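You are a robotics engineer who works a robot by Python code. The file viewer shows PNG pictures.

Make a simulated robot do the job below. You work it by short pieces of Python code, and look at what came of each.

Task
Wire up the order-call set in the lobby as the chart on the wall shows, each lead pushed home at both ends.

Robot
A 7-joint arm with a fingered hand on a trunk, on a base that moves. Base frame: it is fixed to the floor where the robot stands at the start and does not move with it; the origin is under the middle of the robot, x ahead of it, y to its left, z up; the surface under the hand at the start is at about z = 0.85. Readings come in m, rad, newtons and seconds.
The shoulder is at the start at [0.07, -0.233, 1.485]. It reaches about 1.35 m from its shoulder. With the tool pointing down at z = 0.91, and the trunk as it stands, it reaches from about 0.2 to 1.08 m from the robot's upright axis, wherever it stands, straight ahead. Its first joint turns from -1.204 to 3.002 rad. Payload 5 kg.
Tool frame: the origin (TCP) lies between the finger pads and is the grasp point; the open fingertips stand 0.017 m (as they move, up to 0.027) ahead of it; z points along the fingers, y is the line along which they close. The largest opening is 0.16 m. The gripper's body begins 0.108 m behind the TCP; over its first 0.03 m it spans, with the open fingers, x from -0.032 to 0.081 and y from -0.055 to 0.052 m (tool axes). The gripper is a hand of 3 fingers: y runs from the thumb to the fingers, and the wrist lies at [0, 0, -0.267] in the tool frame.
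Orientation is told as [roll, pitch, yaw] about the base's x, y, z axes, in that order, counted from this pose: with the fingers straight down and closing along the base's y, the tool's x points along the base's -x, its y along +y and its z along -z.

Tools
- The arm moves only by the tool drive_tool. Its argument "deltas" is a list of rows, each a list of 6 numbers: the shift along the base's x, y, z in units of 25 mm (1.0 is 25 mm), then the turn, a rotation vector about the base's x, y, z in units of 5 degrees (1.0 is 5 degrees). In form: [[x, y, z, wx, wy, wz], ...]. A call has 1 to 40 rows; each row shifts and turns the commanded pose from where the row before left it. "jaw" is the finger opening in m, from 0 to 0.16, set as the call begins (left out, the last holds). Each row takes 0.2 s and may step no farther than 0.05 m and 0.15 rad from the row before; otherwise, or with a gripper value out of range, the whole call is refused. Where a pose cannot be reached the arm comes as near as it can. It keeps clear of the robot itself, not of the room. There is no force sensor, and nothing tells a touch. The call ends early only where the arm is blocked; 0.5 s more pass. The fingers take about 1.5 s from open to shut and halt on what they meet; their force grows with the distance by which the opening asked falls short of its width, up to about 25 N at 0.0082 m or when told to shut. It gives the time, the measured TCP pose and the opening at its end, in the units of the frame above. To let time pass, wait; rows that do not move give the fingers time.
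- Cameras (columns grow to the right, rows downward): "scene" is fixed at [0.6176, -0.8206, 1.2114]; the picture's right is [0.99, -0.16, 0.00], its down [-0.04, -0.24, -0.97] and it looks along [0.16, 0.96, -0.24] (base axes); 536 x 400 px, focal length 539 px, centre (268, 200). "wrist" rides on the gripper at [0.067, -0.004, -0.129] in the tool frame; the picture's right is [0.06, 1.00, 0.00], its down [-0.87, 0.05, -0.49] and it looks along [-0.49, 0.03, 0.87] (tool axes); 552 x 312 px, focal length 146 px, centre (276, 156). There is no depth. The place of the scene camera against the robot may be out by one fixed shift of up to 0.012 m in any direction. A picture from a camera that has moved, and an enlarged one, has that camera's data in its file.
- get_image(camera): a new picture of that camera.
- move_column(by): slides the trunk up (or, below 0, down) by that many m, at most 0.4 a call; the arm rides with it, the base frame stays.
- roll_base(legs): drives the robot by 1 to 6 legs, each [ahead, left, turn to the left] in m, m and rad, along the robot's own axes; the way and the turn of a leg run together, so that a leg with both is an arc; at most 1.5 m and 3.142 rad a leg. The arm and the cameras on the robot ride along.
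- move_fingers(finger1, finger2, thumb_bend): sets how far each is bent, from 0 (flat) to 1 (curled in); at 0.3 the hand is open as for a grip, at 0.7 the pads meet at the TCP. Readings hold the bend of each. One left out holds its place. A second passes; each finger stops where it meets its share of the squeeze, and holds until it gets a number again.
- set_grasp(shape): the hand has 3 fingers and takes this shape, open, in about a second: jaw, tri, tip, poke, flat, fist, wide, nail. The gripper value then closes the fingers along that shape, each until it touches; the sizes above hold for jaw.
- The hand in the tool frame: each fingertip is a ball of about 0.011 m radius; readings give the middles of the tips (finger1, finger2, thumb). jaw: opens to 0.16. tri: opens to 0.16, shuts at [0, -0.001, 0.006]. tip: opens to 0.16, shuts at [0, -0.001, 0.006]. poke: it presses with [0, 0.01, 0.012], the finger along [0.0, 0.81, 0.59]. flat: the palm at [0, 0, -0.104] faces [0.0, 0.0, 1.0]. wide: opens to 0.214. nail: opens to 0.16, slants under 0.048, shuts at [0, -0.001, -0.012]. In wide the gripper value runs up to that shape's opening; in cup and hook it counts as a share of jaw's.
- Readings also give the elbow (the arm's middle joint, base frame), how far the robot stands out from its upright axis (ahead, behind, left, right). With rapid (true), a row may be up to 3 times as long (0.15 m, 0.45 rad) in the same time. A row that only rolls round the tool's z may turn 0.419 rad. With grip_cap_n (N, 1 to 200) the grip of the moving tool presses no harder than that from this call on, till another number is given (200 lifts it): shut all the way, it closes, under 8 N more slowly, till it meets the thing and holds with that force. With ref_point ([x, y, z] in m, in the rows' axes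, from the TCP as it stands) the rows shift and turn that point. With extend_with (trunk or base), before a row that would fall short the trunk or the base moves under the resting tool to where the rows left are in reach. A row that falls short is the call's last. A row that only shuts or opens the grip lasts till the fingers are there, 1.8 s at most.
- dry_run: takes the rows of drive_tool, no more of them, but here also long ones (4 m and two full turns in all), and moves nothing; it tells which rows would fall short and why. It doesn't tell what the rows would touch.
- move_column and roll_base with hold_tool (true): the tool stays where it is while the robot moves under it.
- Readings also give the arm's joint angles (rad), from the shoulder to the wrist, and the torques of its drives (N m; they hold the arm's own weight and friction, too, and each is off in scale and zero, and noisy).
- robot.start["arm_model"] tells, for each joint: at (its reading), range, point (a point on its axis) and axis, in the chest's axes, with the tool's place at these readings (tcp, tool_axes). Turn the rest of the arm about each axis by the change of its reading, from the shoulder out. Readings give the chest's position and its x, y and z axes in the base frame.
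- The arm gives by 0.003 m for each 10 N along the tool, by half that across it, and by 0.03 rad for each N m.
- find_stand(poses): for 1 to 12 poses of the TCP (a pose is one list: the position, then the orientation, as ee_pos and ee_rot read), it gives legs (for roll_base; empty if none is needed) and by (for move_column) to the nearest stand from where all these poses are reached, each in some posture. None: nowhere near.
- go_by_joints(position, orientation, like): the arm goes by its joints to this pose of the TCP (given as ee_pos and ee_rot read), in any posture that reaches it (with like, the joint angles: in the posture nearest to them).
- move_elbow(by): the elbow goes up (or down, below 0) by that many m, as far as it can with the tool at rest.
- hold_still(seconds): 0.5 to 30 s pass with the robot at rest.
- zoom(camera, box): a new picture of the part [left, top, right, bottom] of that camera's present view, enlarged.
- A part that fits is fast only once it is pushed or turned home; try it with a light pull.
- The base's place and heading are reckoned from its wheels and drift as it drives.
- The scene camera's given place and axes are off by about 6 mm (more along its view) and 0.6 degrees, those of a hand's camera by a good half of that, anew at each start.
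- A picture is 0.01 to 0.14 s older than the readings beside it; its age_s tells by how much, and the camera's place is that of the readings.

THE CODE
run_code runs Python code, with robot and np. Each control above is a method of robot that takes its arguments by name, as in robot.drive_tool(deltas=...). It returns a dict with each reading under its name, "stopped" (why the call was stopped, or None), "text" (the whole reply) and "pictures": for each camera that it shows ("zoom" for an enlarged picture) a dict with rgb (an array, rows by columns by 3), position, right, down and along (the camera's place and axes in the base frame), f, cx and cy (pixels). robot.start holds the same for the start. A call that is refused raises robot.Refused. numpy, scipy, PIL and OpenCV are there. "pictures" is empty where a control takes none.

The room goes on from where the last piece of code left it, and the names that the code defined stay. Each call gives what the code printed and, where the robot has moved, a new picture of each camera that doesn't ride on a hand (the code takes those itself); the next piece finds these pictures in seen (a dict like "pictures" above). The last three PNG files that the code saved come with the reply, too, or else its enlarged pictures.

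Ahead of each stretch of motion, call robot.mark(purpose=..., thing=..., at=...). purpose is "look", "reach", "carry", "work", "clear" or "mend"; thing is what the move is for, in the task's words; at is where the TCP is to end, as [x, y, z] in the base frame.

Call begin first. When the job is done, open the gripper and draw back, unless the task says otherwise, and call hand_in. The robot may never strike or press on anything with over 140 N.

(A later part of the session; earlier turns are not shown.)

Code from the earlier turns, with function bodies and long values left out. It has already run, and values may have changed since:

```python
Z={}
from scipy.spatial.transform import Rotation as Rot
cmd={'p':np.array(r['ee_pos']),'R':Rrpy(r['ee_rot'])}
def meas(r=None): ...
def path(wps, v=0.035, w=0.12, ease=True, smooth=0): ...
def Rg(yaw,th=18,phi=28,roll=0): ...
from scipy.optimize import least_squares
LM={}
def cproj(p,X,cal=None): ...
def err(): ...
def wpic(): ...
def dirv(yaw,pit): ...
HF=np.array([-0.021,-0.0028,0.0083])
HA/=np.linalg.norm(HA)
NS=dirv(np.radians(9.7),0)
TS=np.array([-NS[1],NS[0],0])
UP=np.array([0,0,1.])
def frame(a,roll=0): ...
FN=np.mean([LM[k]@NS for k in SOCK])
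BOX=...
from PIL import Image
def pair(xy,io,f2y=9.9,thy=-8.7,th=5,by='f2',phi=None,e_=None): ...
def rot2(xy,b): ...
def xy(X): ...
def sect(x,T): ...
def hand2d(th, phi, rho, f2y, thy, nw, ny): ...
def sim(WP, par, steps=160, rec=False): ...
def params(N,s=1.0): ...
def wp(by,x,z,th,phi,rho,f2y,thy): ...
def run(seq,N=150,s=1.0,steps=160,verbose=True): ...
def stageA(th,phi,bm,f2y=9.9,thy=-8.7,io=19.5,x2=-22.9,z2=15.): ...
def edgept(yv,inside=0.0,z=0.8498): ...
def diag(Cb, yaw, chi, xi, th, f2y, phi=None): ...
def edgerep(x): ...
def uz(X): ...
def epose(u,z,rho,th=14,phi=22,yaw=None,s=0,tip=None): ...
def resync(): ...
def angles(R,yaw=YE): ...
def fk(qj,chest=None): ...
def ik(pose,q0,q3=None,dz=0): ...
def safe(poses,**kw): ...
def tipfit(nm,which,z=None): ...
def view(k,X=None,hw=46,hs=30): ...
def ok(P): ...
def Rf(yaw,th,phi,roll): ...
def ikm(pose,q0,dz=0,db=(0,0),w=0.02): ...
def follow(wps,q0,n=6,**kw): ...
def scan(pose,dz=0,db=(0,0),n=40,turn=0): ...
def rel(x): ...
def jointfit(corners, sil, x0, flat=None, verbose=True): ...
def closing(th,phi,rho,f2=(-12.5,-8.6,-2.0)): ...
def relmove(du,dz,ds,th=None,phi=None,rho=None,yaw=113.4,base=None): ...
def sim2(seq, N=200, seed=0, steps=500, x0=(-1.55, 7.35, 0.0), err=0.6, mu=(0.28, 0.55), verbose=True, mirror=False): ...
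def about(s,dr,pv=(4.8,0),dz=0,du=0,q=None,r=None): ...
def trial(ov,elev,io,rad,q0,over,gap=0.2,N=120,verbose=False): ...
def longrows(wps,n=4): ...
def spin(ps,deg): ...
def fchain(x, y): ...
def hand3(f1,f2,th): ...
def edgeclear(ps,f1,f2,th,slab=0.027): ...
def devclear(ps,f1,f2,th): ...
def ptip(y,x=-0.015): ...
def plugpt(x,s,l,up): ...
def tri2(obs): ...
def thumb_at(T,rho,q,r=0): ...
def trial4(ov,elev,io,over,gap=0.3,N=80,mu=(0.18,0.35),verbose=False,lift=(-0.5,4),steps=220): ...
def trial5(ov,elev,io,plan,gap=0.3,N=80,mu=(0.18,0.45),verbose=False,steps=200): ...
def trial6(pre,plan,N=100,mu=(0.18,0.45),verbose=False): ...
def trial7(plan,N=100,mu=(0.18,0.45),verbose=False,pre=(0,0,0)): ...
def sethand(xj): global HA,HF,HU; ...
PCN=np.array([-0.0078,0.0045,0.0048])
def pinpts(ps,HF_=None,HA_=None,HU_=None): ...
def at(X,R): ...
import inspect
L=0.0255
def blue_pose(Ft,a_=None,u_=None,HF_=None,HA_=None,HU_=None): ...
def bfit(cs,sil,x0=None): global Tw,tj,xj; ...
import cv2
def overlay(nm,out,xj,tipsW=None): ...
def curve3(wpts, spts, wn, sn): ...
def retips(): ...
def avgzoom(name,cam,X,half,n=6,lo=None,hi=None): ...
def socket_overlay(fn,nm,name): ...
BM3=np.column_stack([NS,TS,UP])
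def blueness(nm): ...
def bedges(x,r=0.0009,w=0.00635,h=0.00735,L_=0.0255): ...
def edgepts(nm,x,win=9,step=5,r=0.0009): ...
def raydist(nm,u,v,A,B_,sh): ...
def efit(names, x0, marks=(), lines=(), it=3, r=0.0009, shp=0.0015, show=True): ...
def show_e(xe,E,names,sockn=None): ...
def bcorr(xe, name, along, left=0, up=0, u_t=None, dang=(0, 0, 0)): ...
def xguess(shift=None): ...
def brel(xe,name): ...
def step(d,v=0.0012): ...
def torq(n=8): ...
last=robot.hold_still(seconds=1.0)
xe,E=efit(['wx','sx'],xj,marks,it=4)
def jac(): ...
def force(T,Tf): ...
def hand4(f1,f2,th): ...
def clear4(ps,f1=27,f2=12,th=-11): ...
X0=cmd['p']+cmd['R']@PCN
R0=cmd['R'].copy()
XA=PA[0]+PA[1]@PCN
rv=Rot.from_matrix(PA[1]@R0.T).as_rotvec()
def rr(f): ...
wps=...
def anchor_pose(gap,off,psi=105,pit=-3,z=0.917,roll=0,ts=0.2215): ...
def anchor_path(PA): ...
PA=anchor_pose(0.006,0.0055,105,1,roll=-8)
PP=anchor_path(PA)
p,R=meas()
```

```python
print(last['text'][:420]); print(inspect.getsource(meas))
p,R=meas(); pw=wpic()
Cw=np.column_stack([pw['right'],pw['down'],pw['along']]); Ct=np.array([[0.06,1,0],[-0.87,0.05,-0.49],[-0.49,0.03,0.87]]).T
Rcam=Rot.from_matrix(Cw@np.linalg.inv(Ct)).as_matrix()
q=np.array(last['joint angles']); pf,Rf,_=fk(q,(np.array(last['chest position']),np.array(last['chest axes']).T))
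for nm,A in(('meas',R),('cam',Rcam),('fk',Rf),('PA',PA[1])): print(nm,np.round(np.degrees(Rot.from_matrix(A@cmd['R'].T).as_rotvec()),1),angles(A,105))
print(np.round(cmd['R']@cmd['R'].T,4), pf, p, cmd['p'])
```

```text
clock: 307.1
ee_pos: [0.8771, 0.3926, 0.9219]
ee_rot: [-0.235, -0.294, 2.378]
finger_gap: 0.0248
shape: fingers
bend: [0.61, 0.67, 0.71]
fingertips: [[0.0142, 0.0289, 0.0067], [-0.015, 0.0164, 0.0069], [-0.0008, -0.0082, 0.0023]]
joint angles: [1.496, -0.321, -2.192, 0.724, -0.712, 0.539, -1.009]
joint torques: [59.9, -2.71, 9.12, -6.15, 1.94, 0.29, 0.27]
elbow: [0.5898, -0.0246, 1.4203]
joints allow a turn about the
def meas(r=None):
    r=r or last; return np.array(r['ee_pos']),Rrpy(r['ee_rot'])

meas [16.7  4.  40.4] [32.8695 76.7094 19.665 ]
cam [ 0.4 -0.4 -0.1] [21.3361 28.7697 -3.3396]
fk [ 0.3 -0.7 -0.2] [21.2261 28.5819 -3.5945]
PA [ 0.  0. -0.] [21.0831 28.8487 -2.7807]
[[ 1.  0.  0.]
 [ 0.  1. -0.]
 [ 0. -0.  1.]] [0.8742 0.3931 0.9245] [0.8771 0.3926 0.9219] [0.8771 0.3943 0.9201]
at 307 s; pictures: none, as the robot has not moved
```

```python
R0=np.diag([-1.,1,-1]); p,R=meas(); print(np.round(np.degrees(Rot.from_matrix(R@cmd['R'].T).as_rotvec()),2))
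import types
used={}
for nme,f in list(globals().items()):
    if isinstance(f,types.FunctionType) and f.__code__.co_filename.startswith('code'):
        def names(c):
            s=set(c.co_names)
            for k in c.co_consts:
                if isinstance(k,types.CodeType): s|=names(k)
            return s
        for g in names(f.__code__):
            if g in globals() and not callable(globals()[g]) and not isinstance(globals()[g],types.ModuleType): used.setdefault(g,[]).append(nme)
print({k:v[:4] for k,v in used.items()})
```

```text
[ 0.23 -0.35 -0.19]
{'Z': ['zm', 'ob', 'cray', 'ball'], 'robot': ['zm', 'drive', 'dry', 'zat'], 'R0': ['Rrpy', 'rpy', 'rr'], 'T': ['rpy', 'rows_from', 'path', 'drive'], 'last': ['meas', 'drive', 'tips', 'overlay'], 'cmd': ['rows_from', 'path', 'drive', 'err'], 'r_': ['path', 'BA', 'edges', 'fitplug'], 'PC': ['pinch_pose'], 'OBS': ['ob', 'BA', 'sock'], 'CAL': ['campose', 'BA'], 'FIX': ['BA'], 'x': ['BA', 'ball', 'fitplug', 'relsolve'], 'LM': ['BA', 'sock', 'state', 'look'], 'SOCK': ['extra'], 'pi': ['circ', 'anchor_pose'], 'DIM': ['plug_curves', 'body_pts', 'fitplug', 'axis_curves'], 'L': ['overlay'], 'UP': ['overlay', 'nudge', 'relsolve', 'frame'], 'roll': ['sdist', 'edgepts'], 'TZ': ['fitplug', 'clear', 'clearance', 'devclear'], 'TT': ['rel', 'epose', 'view'], 'FF': ['rel', 'view', 'relmove'], 'EDGE': ['clear', 'edgept', 'edgerep'], 'NE': ['clear', 'edgept', 'edgerep', 'uz'], 'HA': ['hold_pose', 'sethand', 'pinpts', 'blue_pose'], 'NS': ['hold_pose', 'state', 'nudge', 'look'], 'HF': ['hold_pose', 'sethand', 'pinpts', 'blue_pose'], 'TS': ['state', 'nudge', 'relsolve', 'blue_pose'], 'S0': ['look', 'view', 'avgzoom'], 'BM': ['rect', 'clearance', 'devclear', 'clear4'], 'BOX': ['clearance', 'devclear', 'clear4'], 'nb': ['L_', 'thp'], 'piv':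 ['thp'], 'Rb': ['thp'], 'e': ['thp', 'arc', 'pair', 'epose'], 'a': ['f2pose', 'thpose', 'xy'], 'C': ['f2pose', 'thpose'], 'n0': ['f2pose', 'thpose', 'pair', 'xy'], 'YW': ['pair'], 'Pv': ['pair', 'xy'], 'rng': ['params', 'run'], 'AE': ['uz', 'epose', 'closing', 'relmove'], 'E0': ['uz', 'epose', 'view', 'closing'], 'YE': ['epose'], 'AM': ['fk'], 'RNG': ['ikm', 'scan'], 'rng2': ['scan'], 'xj': ['closing', 'trial7', 'bfit'], 'dR0': ['closing'], 'a0': ['closing'], 'v0': ['closing'], 'Tw': ['trial7', 'bfit'], 'HU': ['sethand', 'pinpts', 'blue_pose', 'bfit'], 'PCN': ['at', 'anchor_path'], 'tj': ['bfit'], 'p': ['curve3'], 'R': ['curve3'], 'K': ['retips'], 'x_off': ['efit'], 'BM3': ['bcorr', 'brel', 'step', 'force'], 'xe': ['xguess'], 'sig': ['force'], 'J': ['force'], 'FN': ['anchor_pose'], 'rv': ['rr']}
at 307 s; pictures: none, as the robot has not moved
```

```python
xe[6:9]=0; x0=xguess()
cs=[('wa',L,1,1,657,312),('wa',L,-1,1,648,175),('wa',L,1,-1,798,368),('wa',0,1,-1,572,503),('wa',0,1,1,450,455),('sa',L,1,1,530,408),('sa',L,-1,1,535,540)]
sil=[('wa',2,500,205),('wa',2,531,290),('wa',1,550,520),('wa',1,610,570)]
xj,Tw,tj=jointfit(cs,sil,x0[:6])
xe,E=efit(['wa'],xj,it=4,shp=0.0003); show_e(xe,E,['wa','sa'])
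a=dirv(xe[3],xe[4]); n,u=frame(a,xe[5]); KC=NS*FN+TS*0.2215+UP*0.924
def kcrep(xe):
    a=dirv(xe[3],xe[4]); n,u=frame(a,xe[5])
    for nm,X in(('rear right top',xe[:3]-a*L+u*0.00735+n*0.00635),('rear right low',xe[:3]-a*L+u*0.00735-n*0.00635),('boot base',xe[:3]-a*L),('boot end',xe[:3]-a*(L+0.01))): print(nm,np.round((X-KC)@BM3*1000,1))
kcrep(xe); kcrep(xj)
def boxlines(fn,nm):
    im=np.array(Image.open(fn).convert('RGB'))
    for A,B_ in((KC,KC+NS*0.06),(KC,KC-TS*0.06),(KC,KC-UP*0.074)):
        P=np.array([cproj(Z[nm],A+(B_-A)*f) for f in np.linspace(0,1,10)]); cv2.polylines(im,[np.round(P).astype(np.int32)],False,(0,255,0),1,cv2.LINE_AA)
    Image.fromarray(im).save(fn)
boxlines('a.png','wa'); boxlines('b.png','sa')
```

```text
plug [415.3  67.4 501.7] [96.6  0.8 73.2] hand shift [0.7 0.3 2.2] tips [[-13.3, 15.7, 8.8], [1.8, -7.5, 4.0]] rms 2.06
f2 uz [403.   66.5 496.9] left/up/behind [  2.6 -11.7   5.5]
th uz [430.6  71.7 495.7] left/up/behind [-0.4 16.2  5.2]
chi 130 gap -4.8 | xi 124 gap -0.9 | iota 83.9 | th_eff 20.6
  s 0 [[406.4, 71.4], [410.1, 59.2], [424.1, 63.5]] (BL,BR,TR)
  s 0.0128 [[405.7, 71.2], [409.4, 59.0], [423.5, 63.3]] (BL,BR,TR)
  s 0.0255 [[405.1, 71.0], [408.8, 58.9], [422.8, 63.1]] (BL,BR,TR)
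n 123 rms 0.21 ang [97.1  2.  71.1] +- [0.5 0.6 0.8] shift [-0. -0.  0.]
{('wa', (0, -1, 1), (1, -1, 1)): (28, -0.0), ('wa', (1, -1, 1), (1, -1, -1)): (15, 0.1), ('wa', (1, -1, -1), (1, 1, -1)): (17, -0.0), ('wa', (1, 1, -1), (0, 1, -1)): (37, -0.1), ('wa', (0, 1, -1), (0, 1, 1)): (26, 0.0)} [-0. -0.  0.]
rear right top [-8.1  0.1  0.5]
rear right low [ -4.    0.3 -11.5]
boot base [-13.    0.6  -7.9]
boot end [-13.4  -9.4  -8.2]
rear right top [-7.8  2.1  1.1]
rear right low [ -4.2   2.  -11.1]
boot base [-13.    2.5  -7.1]
boot end [-13.6  -7.5  -7.3]
at 307 s; pictures: a.png, b.png
```

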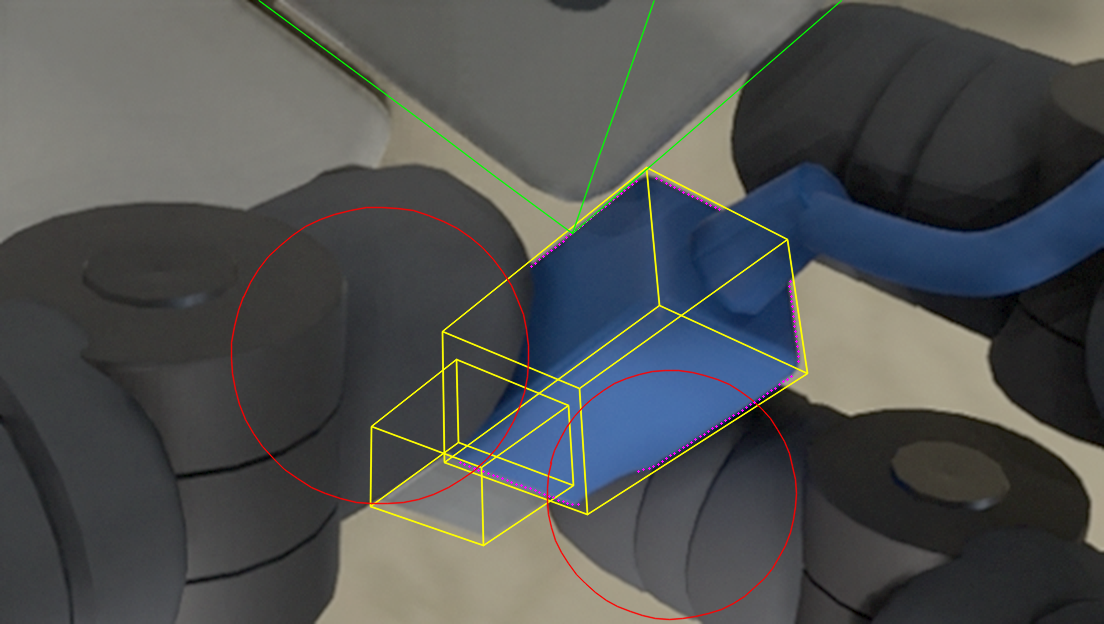

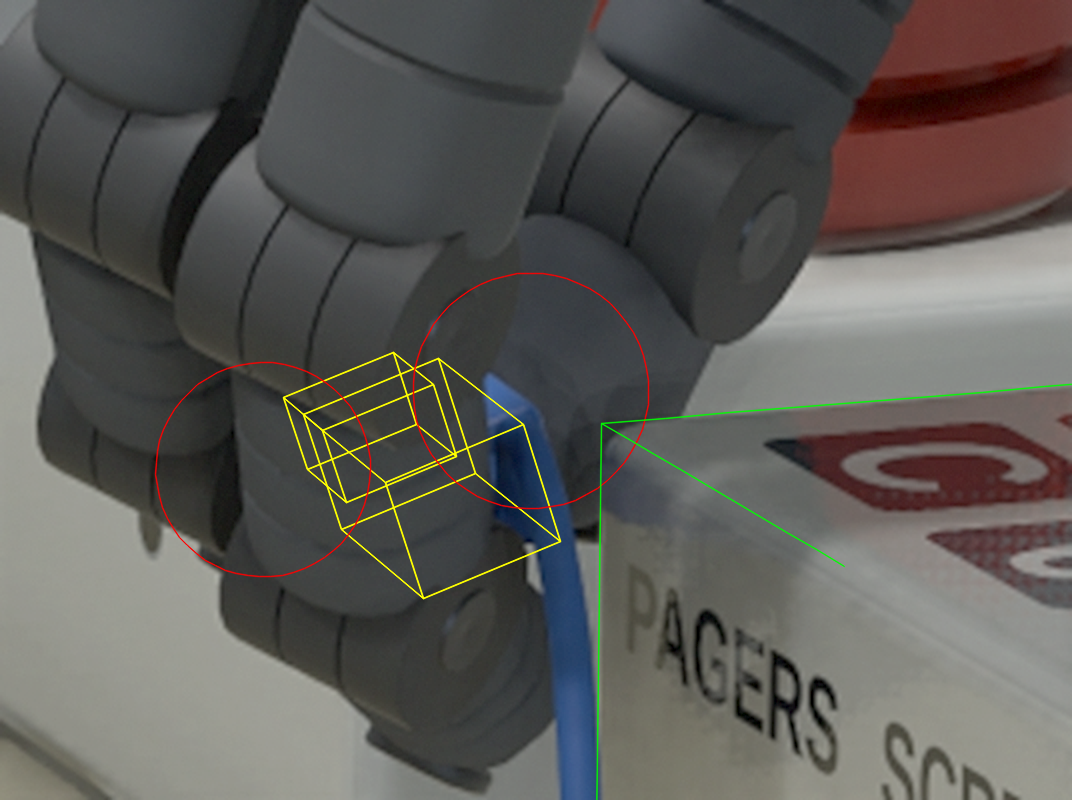

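```python
sethand(xe)
P1=step((1,3,0)); P2=step((9,3,0.5))
for q in(P2,step((9,-9,0.5))): print(clear4((q[0]+err()+np.array([0.0007,0.0003,0.001]),q[1]),28,16,-8.5))
print(ok(path([P1,P2],v=0.002)))
robot.mark(purpose='mend',thing='blue lead plug (seat it farther forward in the pinch)',at=[float(v) for v in step((9,-9,0.5))[0]])
r=safe(path([P1,P2],v=0.002)); 
if r: print(np.round(last['fingertips'],4),torq()); Tfree=torq(); p,R=meas(); view('a',p+R@(HF-HA*0.016),hw=44,hs=22)
```

```text
HF [-9.3  2.8  7.5] HA [-0.752 -0.569  0.334] HU [ 0.486 -0.82  -0.303]
{'keypad:f1N': 5.9, 'keypad:f1a': -1.5, 'top': (41.4, 'f1N')}
{'keypad:th1': 3.3, 'keypad:f1N': 5.9, 'keypad:f1a': -1.5, 'top': (41.4, 'f1N')}
OK
err mm [-1.7 -1.7 -1.1] deg [ 0.31 -0.18 -0.4 ]
[[ 0.0148  0.027   0.0058]
 [-0.0147  0.0118  0.0061]
 [-0.0005 -0.0157  0.008 ]] [ 64.02   0.88   9.05 -10.78   2.22  -1.27   0.13]
f2 [405.3  64.1 498.3] th [449.4  70.3 509. ] [21.5155 34.2536 -1.0624] [ 1.48 -0.35 -2.21  0.66 -0.72  0.58 -1.02]
at 310 s; pictures: scene, wa.png, sa.png
```

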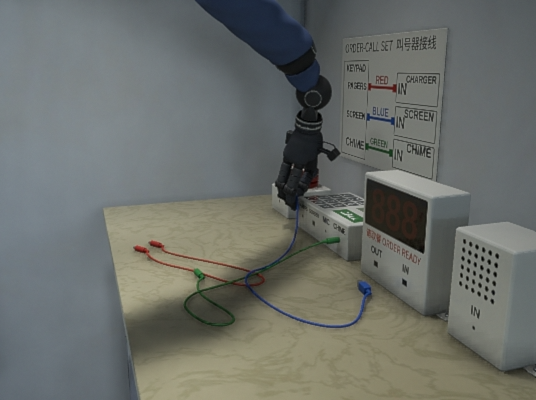

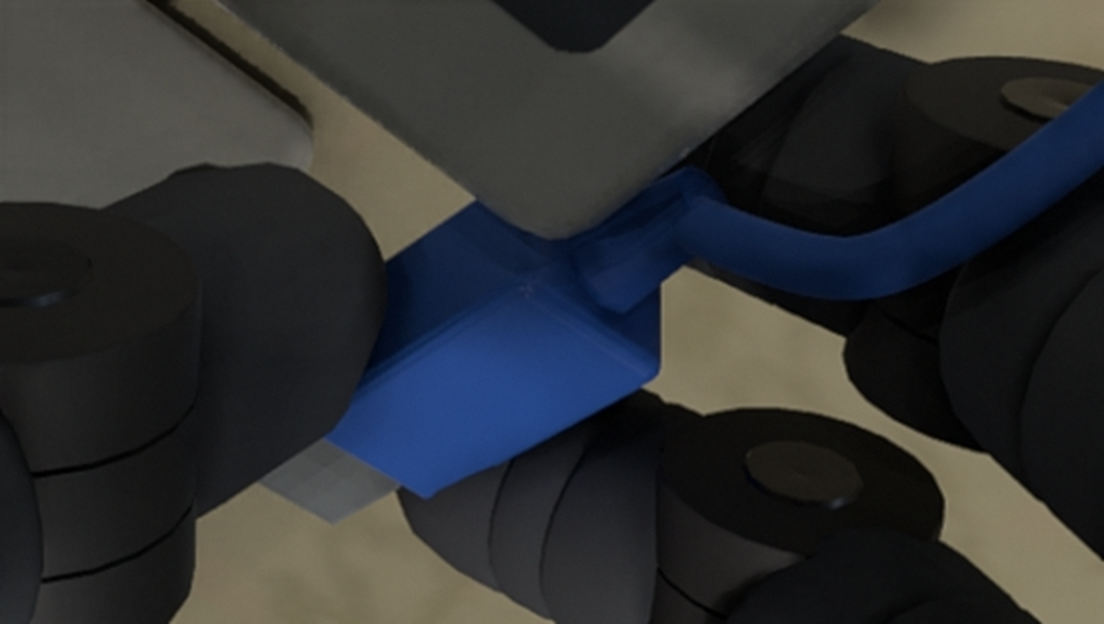

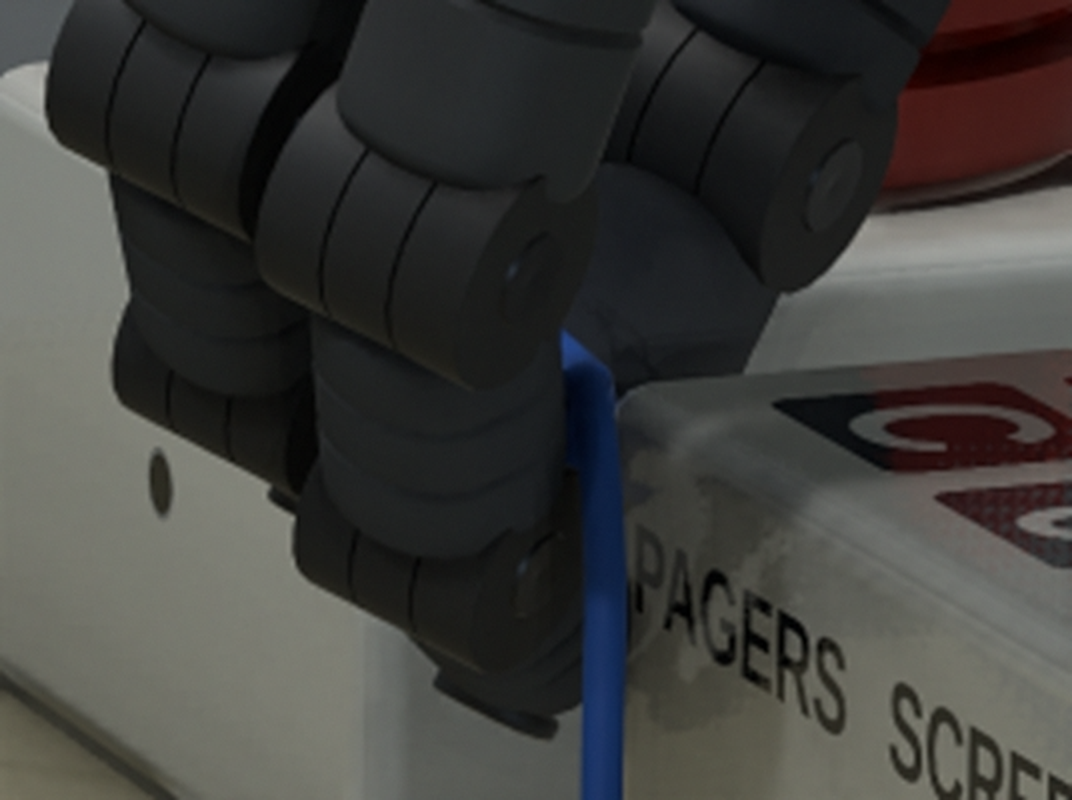

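```python
P1=step((-1.2,-2,0)); P2=step((-1.2,-10,0))
robot.mark(purpose='mend',thing='blue lead plug (seat it farther forward in the pinch)',at=[float(v) for v in step((-1.2,-15,0))[0]])
r=safe(path([P1,P2],v=0.002)); J=jac()
print(np.round(last['fingertips'],4),torq(),force(torq(),[59.9,-2.71,9.12,-6.15,1.94,0.29,0.27])); p,R=meas(); view('b',p+R@(HF-HA*0.016),hw=44,hs=22)
```

```text
err mm [-2.9  1.8 -1. ] deg [0.31 0.13 0.12]
[[ 0.0149  0.025   0.0063]
 [-0.0149  0.0148  0.0067]
 [ 0.0005 -0.0052  0.0024]] [ 63.59   4.65   7.35 -12.56   0.94  -1.13   0.39] (array([ 3.8, -6.5,  3.2]), array([0.7, 0.9, 1.6]))
f2 [403.5  64.4 491.7] th [447.4  70.3 502.8] [21.5757 34.8181 -0.5425] [ 1.49 -0.33 -2.21  0.68 -0.71  0.58 -1.02]
at 314 s; pictures: scene, wb.png, sb.png
```

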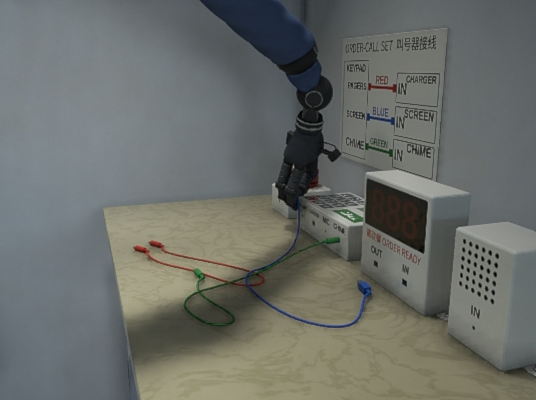

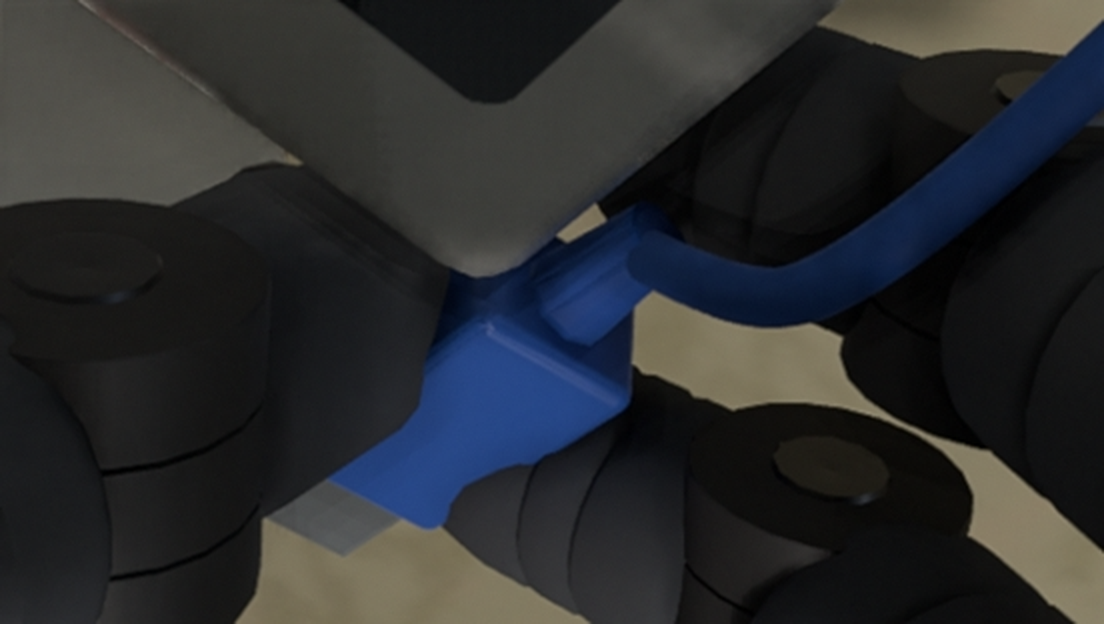

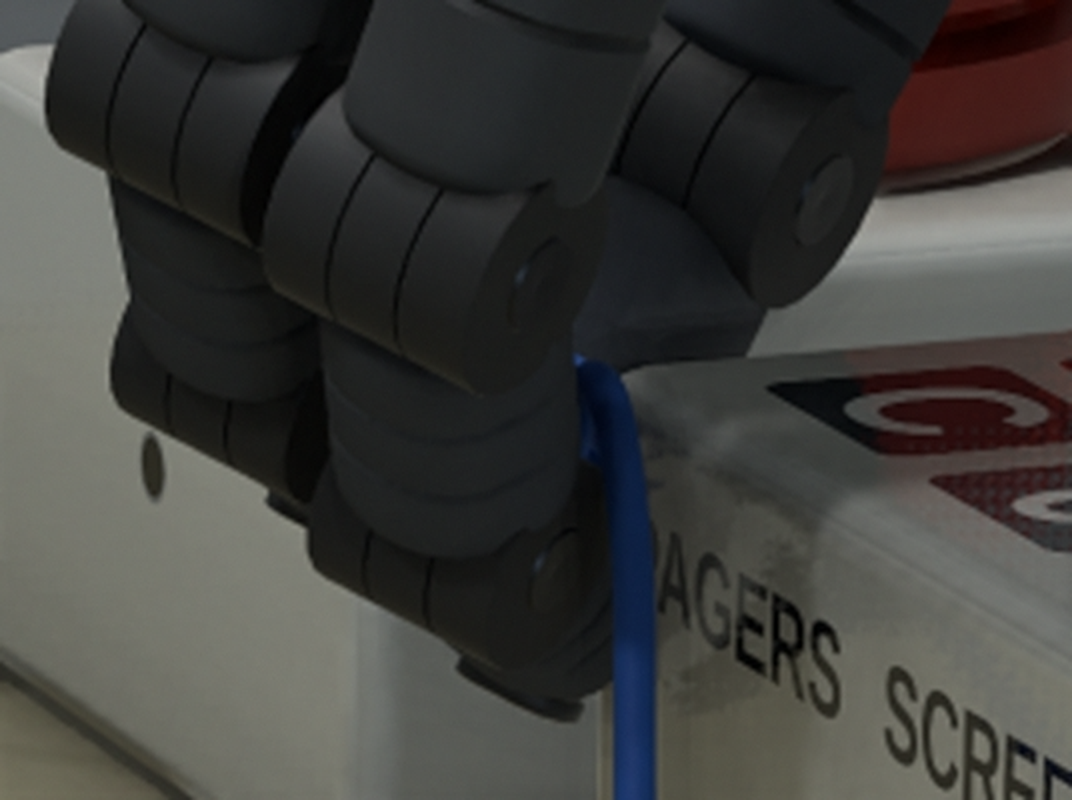

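```python
x0=xguess(); x0[:3]+=TS*0.005
cs=[('wb',L,1,1,487,325),('wb',L,1,-1,632,405),('wb',0,1,-1,436,531),('wb',0,1,1,322,476)]
sil=[('wb',2,437,330),('wb',2,422,385),('wb',1,445,530),('wb',1,490,568)]
xj,Tw,tj=jointfit(cs,sil,x0[:6])
xe,E=efit(['wb'],xj,it=4,shp=0.0003); show_e(xe,E,['wb','sb']); boxlines('a.png','wb'); boxlines('b.png','sb'); kcrep(xe)
def tipsrel(xe):
    p,R=meas(); a=dirv(xe[3],xe[4]); n,u=frame(a,xe[5])
    for nm,t in zip(('f1','f2','th'),np.array(last['fingertips'])):
        d=p+xe[6:9]+R@t-xe[:3]; print(nm,'n/u/s',np.round(np.array([d@n,d@u,-d@a])*1000,1))
tipsrel(xe); print(clear4(meas(),25,14.8,-5.2))
```

```text
plug [414.6  59.2 509.6] [100.    2.   80.4] hand shift [ 0.  0. -0.] tips [[-14.4, 15.5, 7.1], [0.1, -6.4, 2.5]] rms 1.00
f2 uz [407.2  64.2 493.9] left/up/behind [ 6.7 -6.5 15.5]
th uz [433.5  68.9 492.8] left/up/behind [ 7.  20.1 16.6]
chi -71 gap -9.6 | xi 136 gap 6.9 | iota 90.8 | th_eff 19.5
  s 0 [[406.3, 64.3], [408.4, 51.7], [422.9, 54.2]] (BL,BR,TR)
  s 0.0128 [[406.4, 63.8], [408.5, 51.3], [423.0, 53.7]] (BL,BR,TR)
  s 0.0255 [[406.5, 63.4], [408.6, 50.8], [423.1, 53.3]] (BL,BR,TR)
n 69 rms 0.23 ang [97.5  0.3 80. ] +- [0.9 1.2 1.1] shift [ 0. -0. -0.]
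{('wb', (1, -1, 1), (1, -1, -1)): (3, -0.1), ('wb', (1, -1, -1), (1, 1, -1)): (18, 0.0), ('wb', (1, 1, -1), (0, 1, -1)): (26, -0.0), ('wb', (0, 1, -1), (0, 1, 1)): (22, 0.0)} [ 0. -0. -0.]
rear right top [-1.5  1.9  0. ]
rear right low [  0.7   1.9 -12.5]
boot base [-7.7  2.2 -7.5]
boot end [-8.1 -7.8 -7.6]
f1 n/u/s [-11.9  -4.8  35.5]
f2 n/u/s [  0.2 -12.6   7.5]
th n/u/s [-0.5 12.9  9.3]
{'keypad:th1': 6.9, 'keypad:thK1': 7.2, 'keypad:f1N': 7.2, 'keypad:f1a': 0.2, 'top': (38.2, 'f1N')}
at 314 s; pictures: a.png, b.png
```

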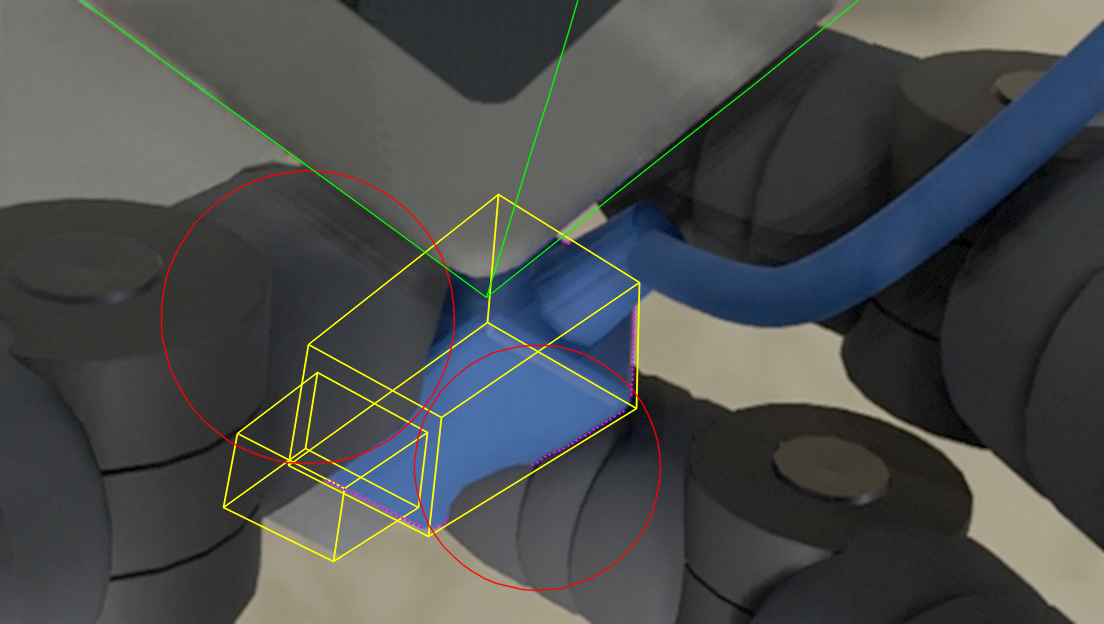

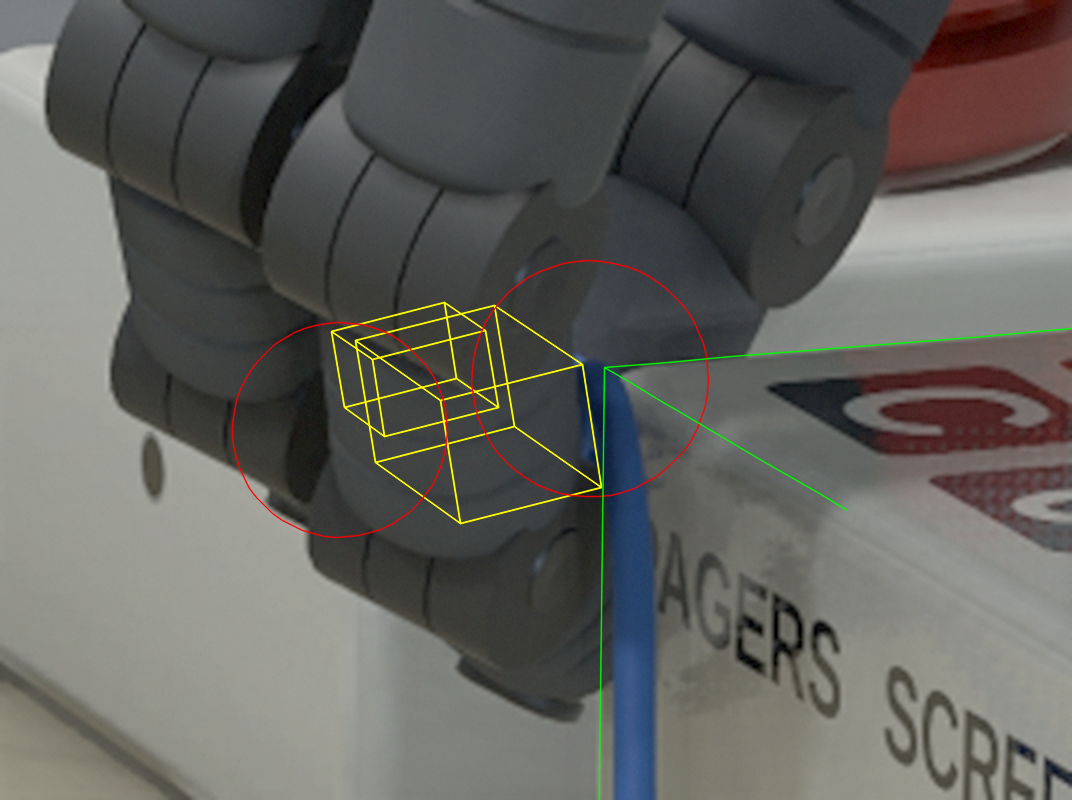

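```python
P2=step((-0.4,-5.5,0))
r=safe(path([P2],v=0.0018)); J=jac()
print(np.round(last['fingertips'],4),torq(),force(torq(),[59.9,-2.71,9.12,-6.15,1.94,0.29,0.27])); p,R=meas(); view('c',p+R@(HF-HA*0.012),hw=44,hs=22)
x0=xe.copy(); 
try:
    xe2,E=efit(['wc'],x0,it=4,shp=0.0003); kcrep(xe2); tipsrel(xe2)
except Exception as ex: print(ex)
t=np.array(last['fingertips'])*1000; print(clear4(meas(),t[0,1],t[1,1],t[2,1]))
```

```text
err mm [-1.   1.4 -0.5] deg [0.27 0.01 0.22]
[[ 0.0147  0.0274  0.0074]
 [-0.015   0.0117  0.0052]
 [-0.0004 -0.0113  0.0048]] [62.88  2.27  7.4  -9.89  1.41 -1.05  0.23] (array([ 3.9, -3.9,  0.7]), array([0.7, 0.9, 1.6]))
f2 [404.9  64.8 485.4] th [448.8  70.8 496.6] [21.5181 34.9238 -0.6164] [ 1.49 -0.32 -2.21  0.7  -0.71  0.57 -1.03]
Singular matrix
{'keypad:th1': 4.1, 'keypad:thK1': 6.2, 'keypad:f1a': 0.7, 'top': (38.1, 'f1N')}
at 321 s; pictures: scene, wc.png, sc.png
```

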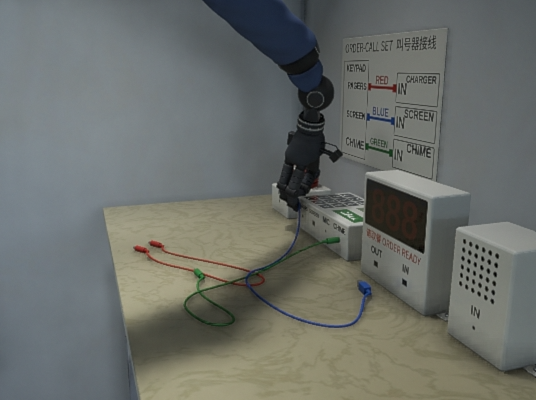

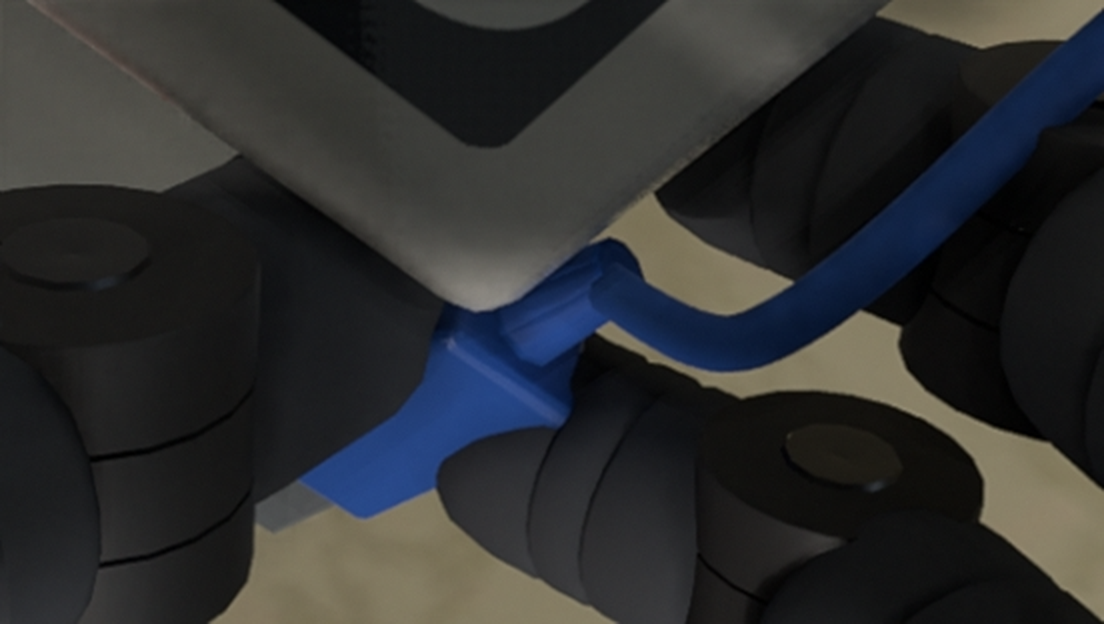

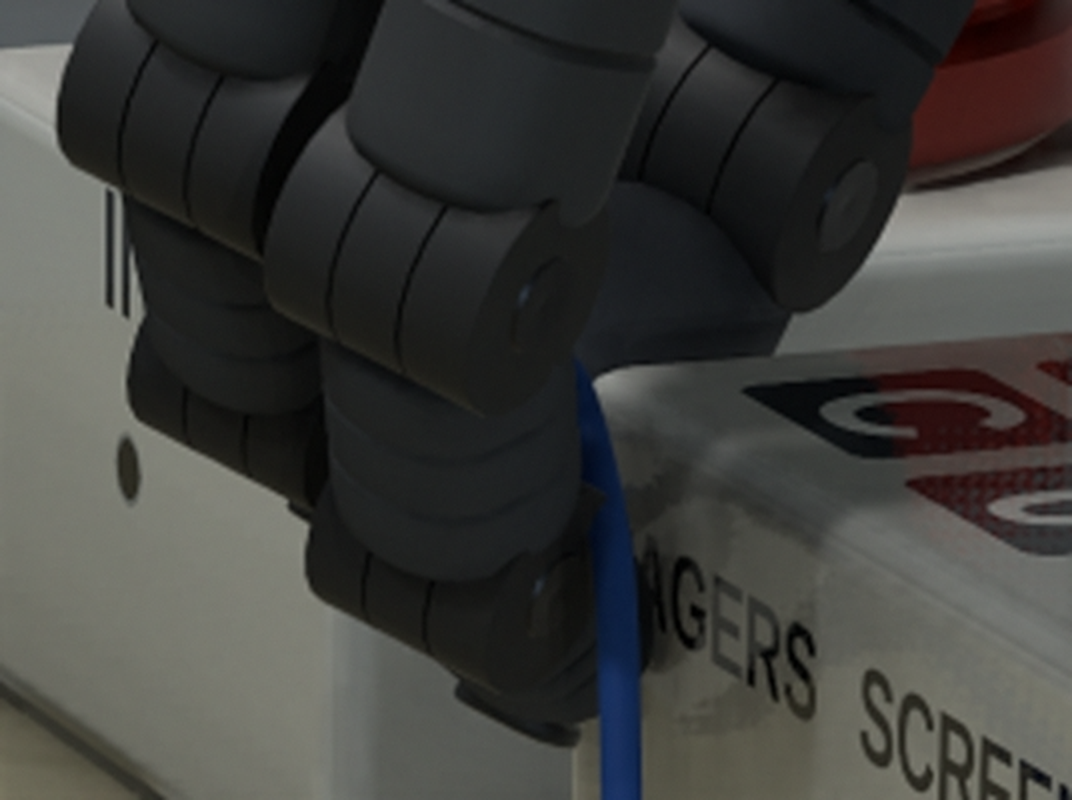

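```python
retips()
cs=[('wc',L,1,1,449,341),('wc',L,1,-1,571,419),('wc',0,1,-1,364,519)]
x0=xe.copy(); x0[5]=np.radians(90)
def cfit1(cs,x0):
    def res(x):
        a=dirv(x[3],x[4]); n,u=frame(a,x[5]); o=[]
        for nm,s,i,j,uu,vv in cs: o+=list((cproj(Z[nm],x[:3]-a*s+n*i*0.00605+u*j*0.00705)-[uu,vv])/3)
        return np.r_[o,(x[:3]-x0[:3])/0.004,(x[3:6]-x0[3:6])/0.2]
    return np.r_[least_squares(res,x0[:6],x_scale=[1e-3]*3+[0.02]*3).x,x0[6:9]]
x1=cfit1(cs,x0); print(np.degrees(x1[3:6])); kcrep(x1); tipsrel(x1)
try:
    xe2,E=efit(['wc'],x1,it=4,shp=0.0003); kcrep(xe2); tipsrel(xe2)
except Exception as ex: print(ex); xe2=x1; E=[]
show_e(xe2,E,['wc','sc'])
```

```text
tips [[15.6, 27.1, 5.7], [-14.4, 13.1, 5.5], [0.5, -7.7, 1.4]]
[91.1531  0.1562 77.5793]
rear right top [-0.6  5.7 -1.5]
rear right low [  2.1   5.4 -13.9]
boot base [-6.4  6.6 -9.3]
boot end [-7.8 -3.3 -9.3]
f1 n/u/s [-9.9 -3.1 48.3]
f2 n/u/s [  3.9 -10.5  19.2]
th n/u/s [ 2.3 15.3 17.2]
n 44 rms 0.29 ang [94.9 -4.6 84.3] +- [2.4 3.4 2. ] shift [-0. -0. -0.]
{('wc', (1, -1, -1), (1, 1, -1)): (12, 0.0), ('wc', (1, 1, -1), (0, 1, -1)): (17, 0.0), ('wc', (0, 1, -1), (0, 1, 1)): (15, -0.0)} [-0. -0. -0.]
rear right top [ 4.7 -0.9  5.5]
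rear right low [ 5.9 -2.  -7.1]
boot base [-2.  -0.9 -1.5]
boot end [ -2.8 -10.8  -0.7]
f1 n/u/s [-18.6  -9.2  39.6]
f2 n/u/s [ -3.4 -16.1  10.9]
th n/u/s [-2.   9.8 10.9]
at 321 s; pictures: scene, a.png, b.png
```

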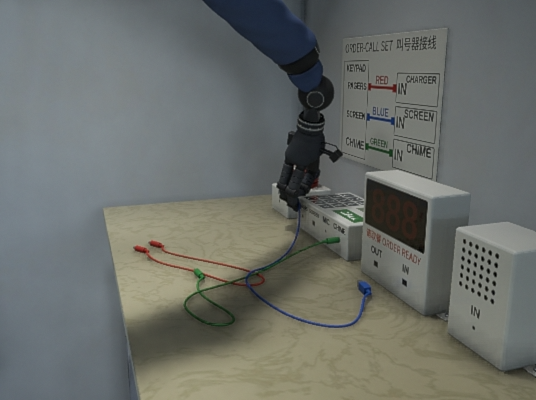

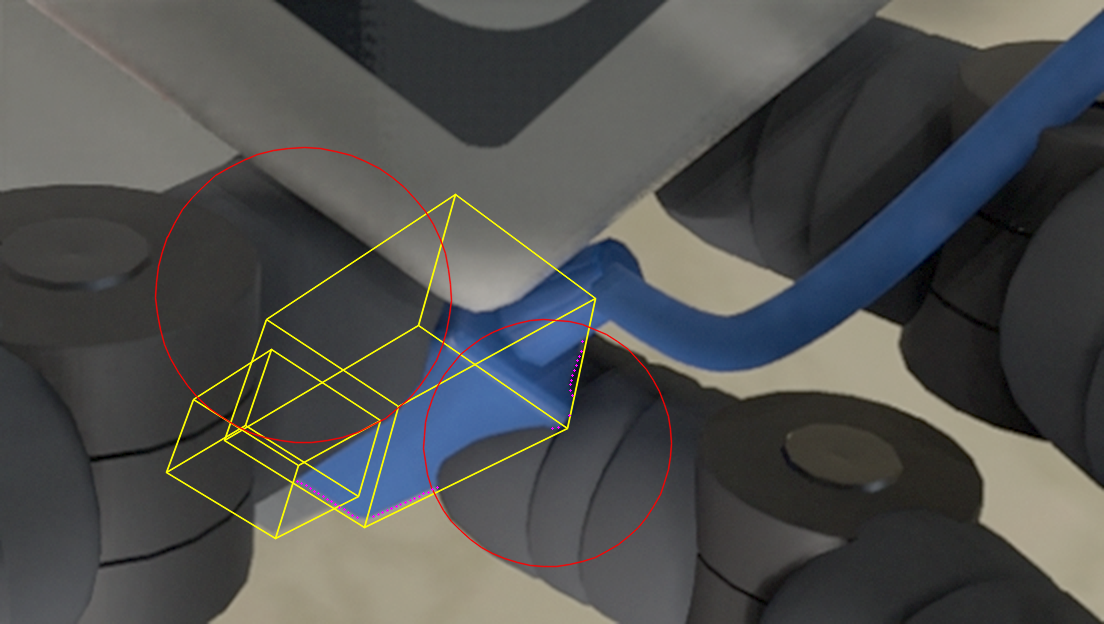

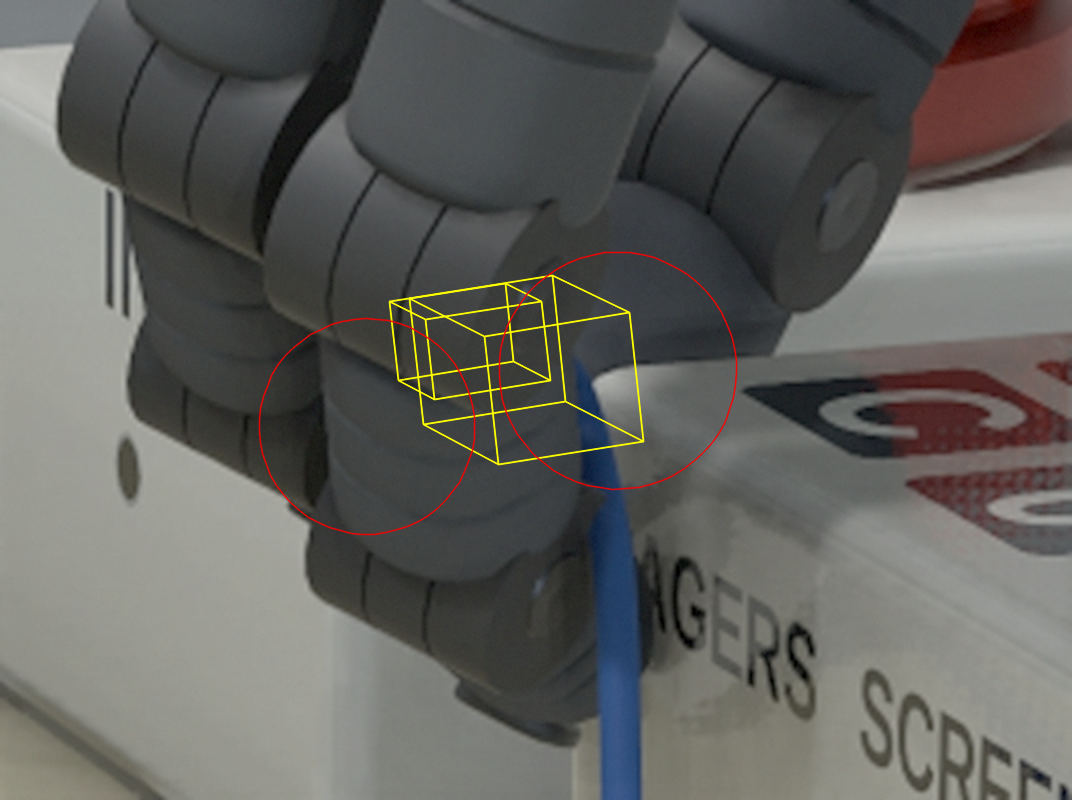

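```python
x1[6:9]=0; sethand(x1)
Rn=Rg(9.7,21,31,6); HF=np.array([-0.0075,0.0035,0.0045])+0.017*(Rn.T@NS); HA=Rn.T@NS; HU=Rn.T@(-TS)
PB=blue_pose(LM['SCREEN']-NS*0.0245+UP*0.001)
Xs=cmd['p']+cmd['R']@PCN; Rs=cmd['R'].copy(); XB=PB[0]+PB[1]@PCN; rv=Rot.from_matrix(PB[1]@Rs.T).as_rotvec(); rr=lambda f: Rot.from_rotvec(rv*f).as_matrix()@Rs
wps=[at(Xs-NS*0.004+TS*0.003,Rs),at(Xs-NS*0.015+TS*0.008,Rs),at(Xs-NS*0.040+TS*0.008+UP*0.002,rr(0.02)),at(Xs-NS*0.064-TS*0.015+UP*0.004,rr(0.25)),at(XB-NS*0.030+TS*0.04+UP*0.026,rr(0.65)),at(XB-NS*0.014+TS*0.005+UP*0.006,rr(0.96)),PB]
PP=path(wps,v=0.009,w=0.085,smooth=1); print(len(PP),ok(PP))
cl=[clear4(q,27,14,-9) for q in PP]; print([min([v for k,v in c.items() if k!='top']+[99]) for c in cl],[c['top'][0] for c in cl][-3:])
print([round(float(FN-(pinpts(q)@NS).max())*1000) for q in PP])
robot.mark(purpose='carry',thing='blue lead plug to keypad SCREEN',at=[float(v) for v in PB[0]])
r=safe(PP)
if r: print(np.round(last['fingertips'],4),torq()); Tfree=torq(); p,R=meas(); view('d',p+R@(HF-HA*0.006),hw=44,hs=24)
```

```text
HF [-19.3  -7.1  13.5] HA [-0.671 -0.647  0.362] HU [ 0.602 -0.761 -0.243]
27 OK
[2.0, 5.7, 99, 99, 99, 99, 99, 99, 99, 99, 99, 99, 99, 99, 99, 99, 99, 99, 99, 99, 99, 99, 99, 99, 99, 99, 99] [11.8, 9.6, 8.5]
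[1, 7, 15, 23, 31, 38, 42, 45, 48, 50, 50, 49, 48, 47, 46, 45, 44, 43, 40, 37, 34, 31, 29, 26, 20, 15, 13]
err mm [ 1.4 -1.2  0.4] deg [ 0.04 -0.38 -0.18]
[[ 0.0153  0.0269  0.0061]
 [-0.0147  0.0136  0.006 ]
 [ 0.0005 -0.0075  0.0033]] [58.82 -2.3  16.83  3.37  1.13 -0.63  0.49]
f2 [385.1  36.8 393.7] th [393.5  36.5 348.7] [  5.5614 -61.1769 -21.4887] [ 1.36 -0.02 -1.81  1.24 -1.   -0.41  0.5 ]
at 327 s; pictures: scene, wd.png, sd.png
```

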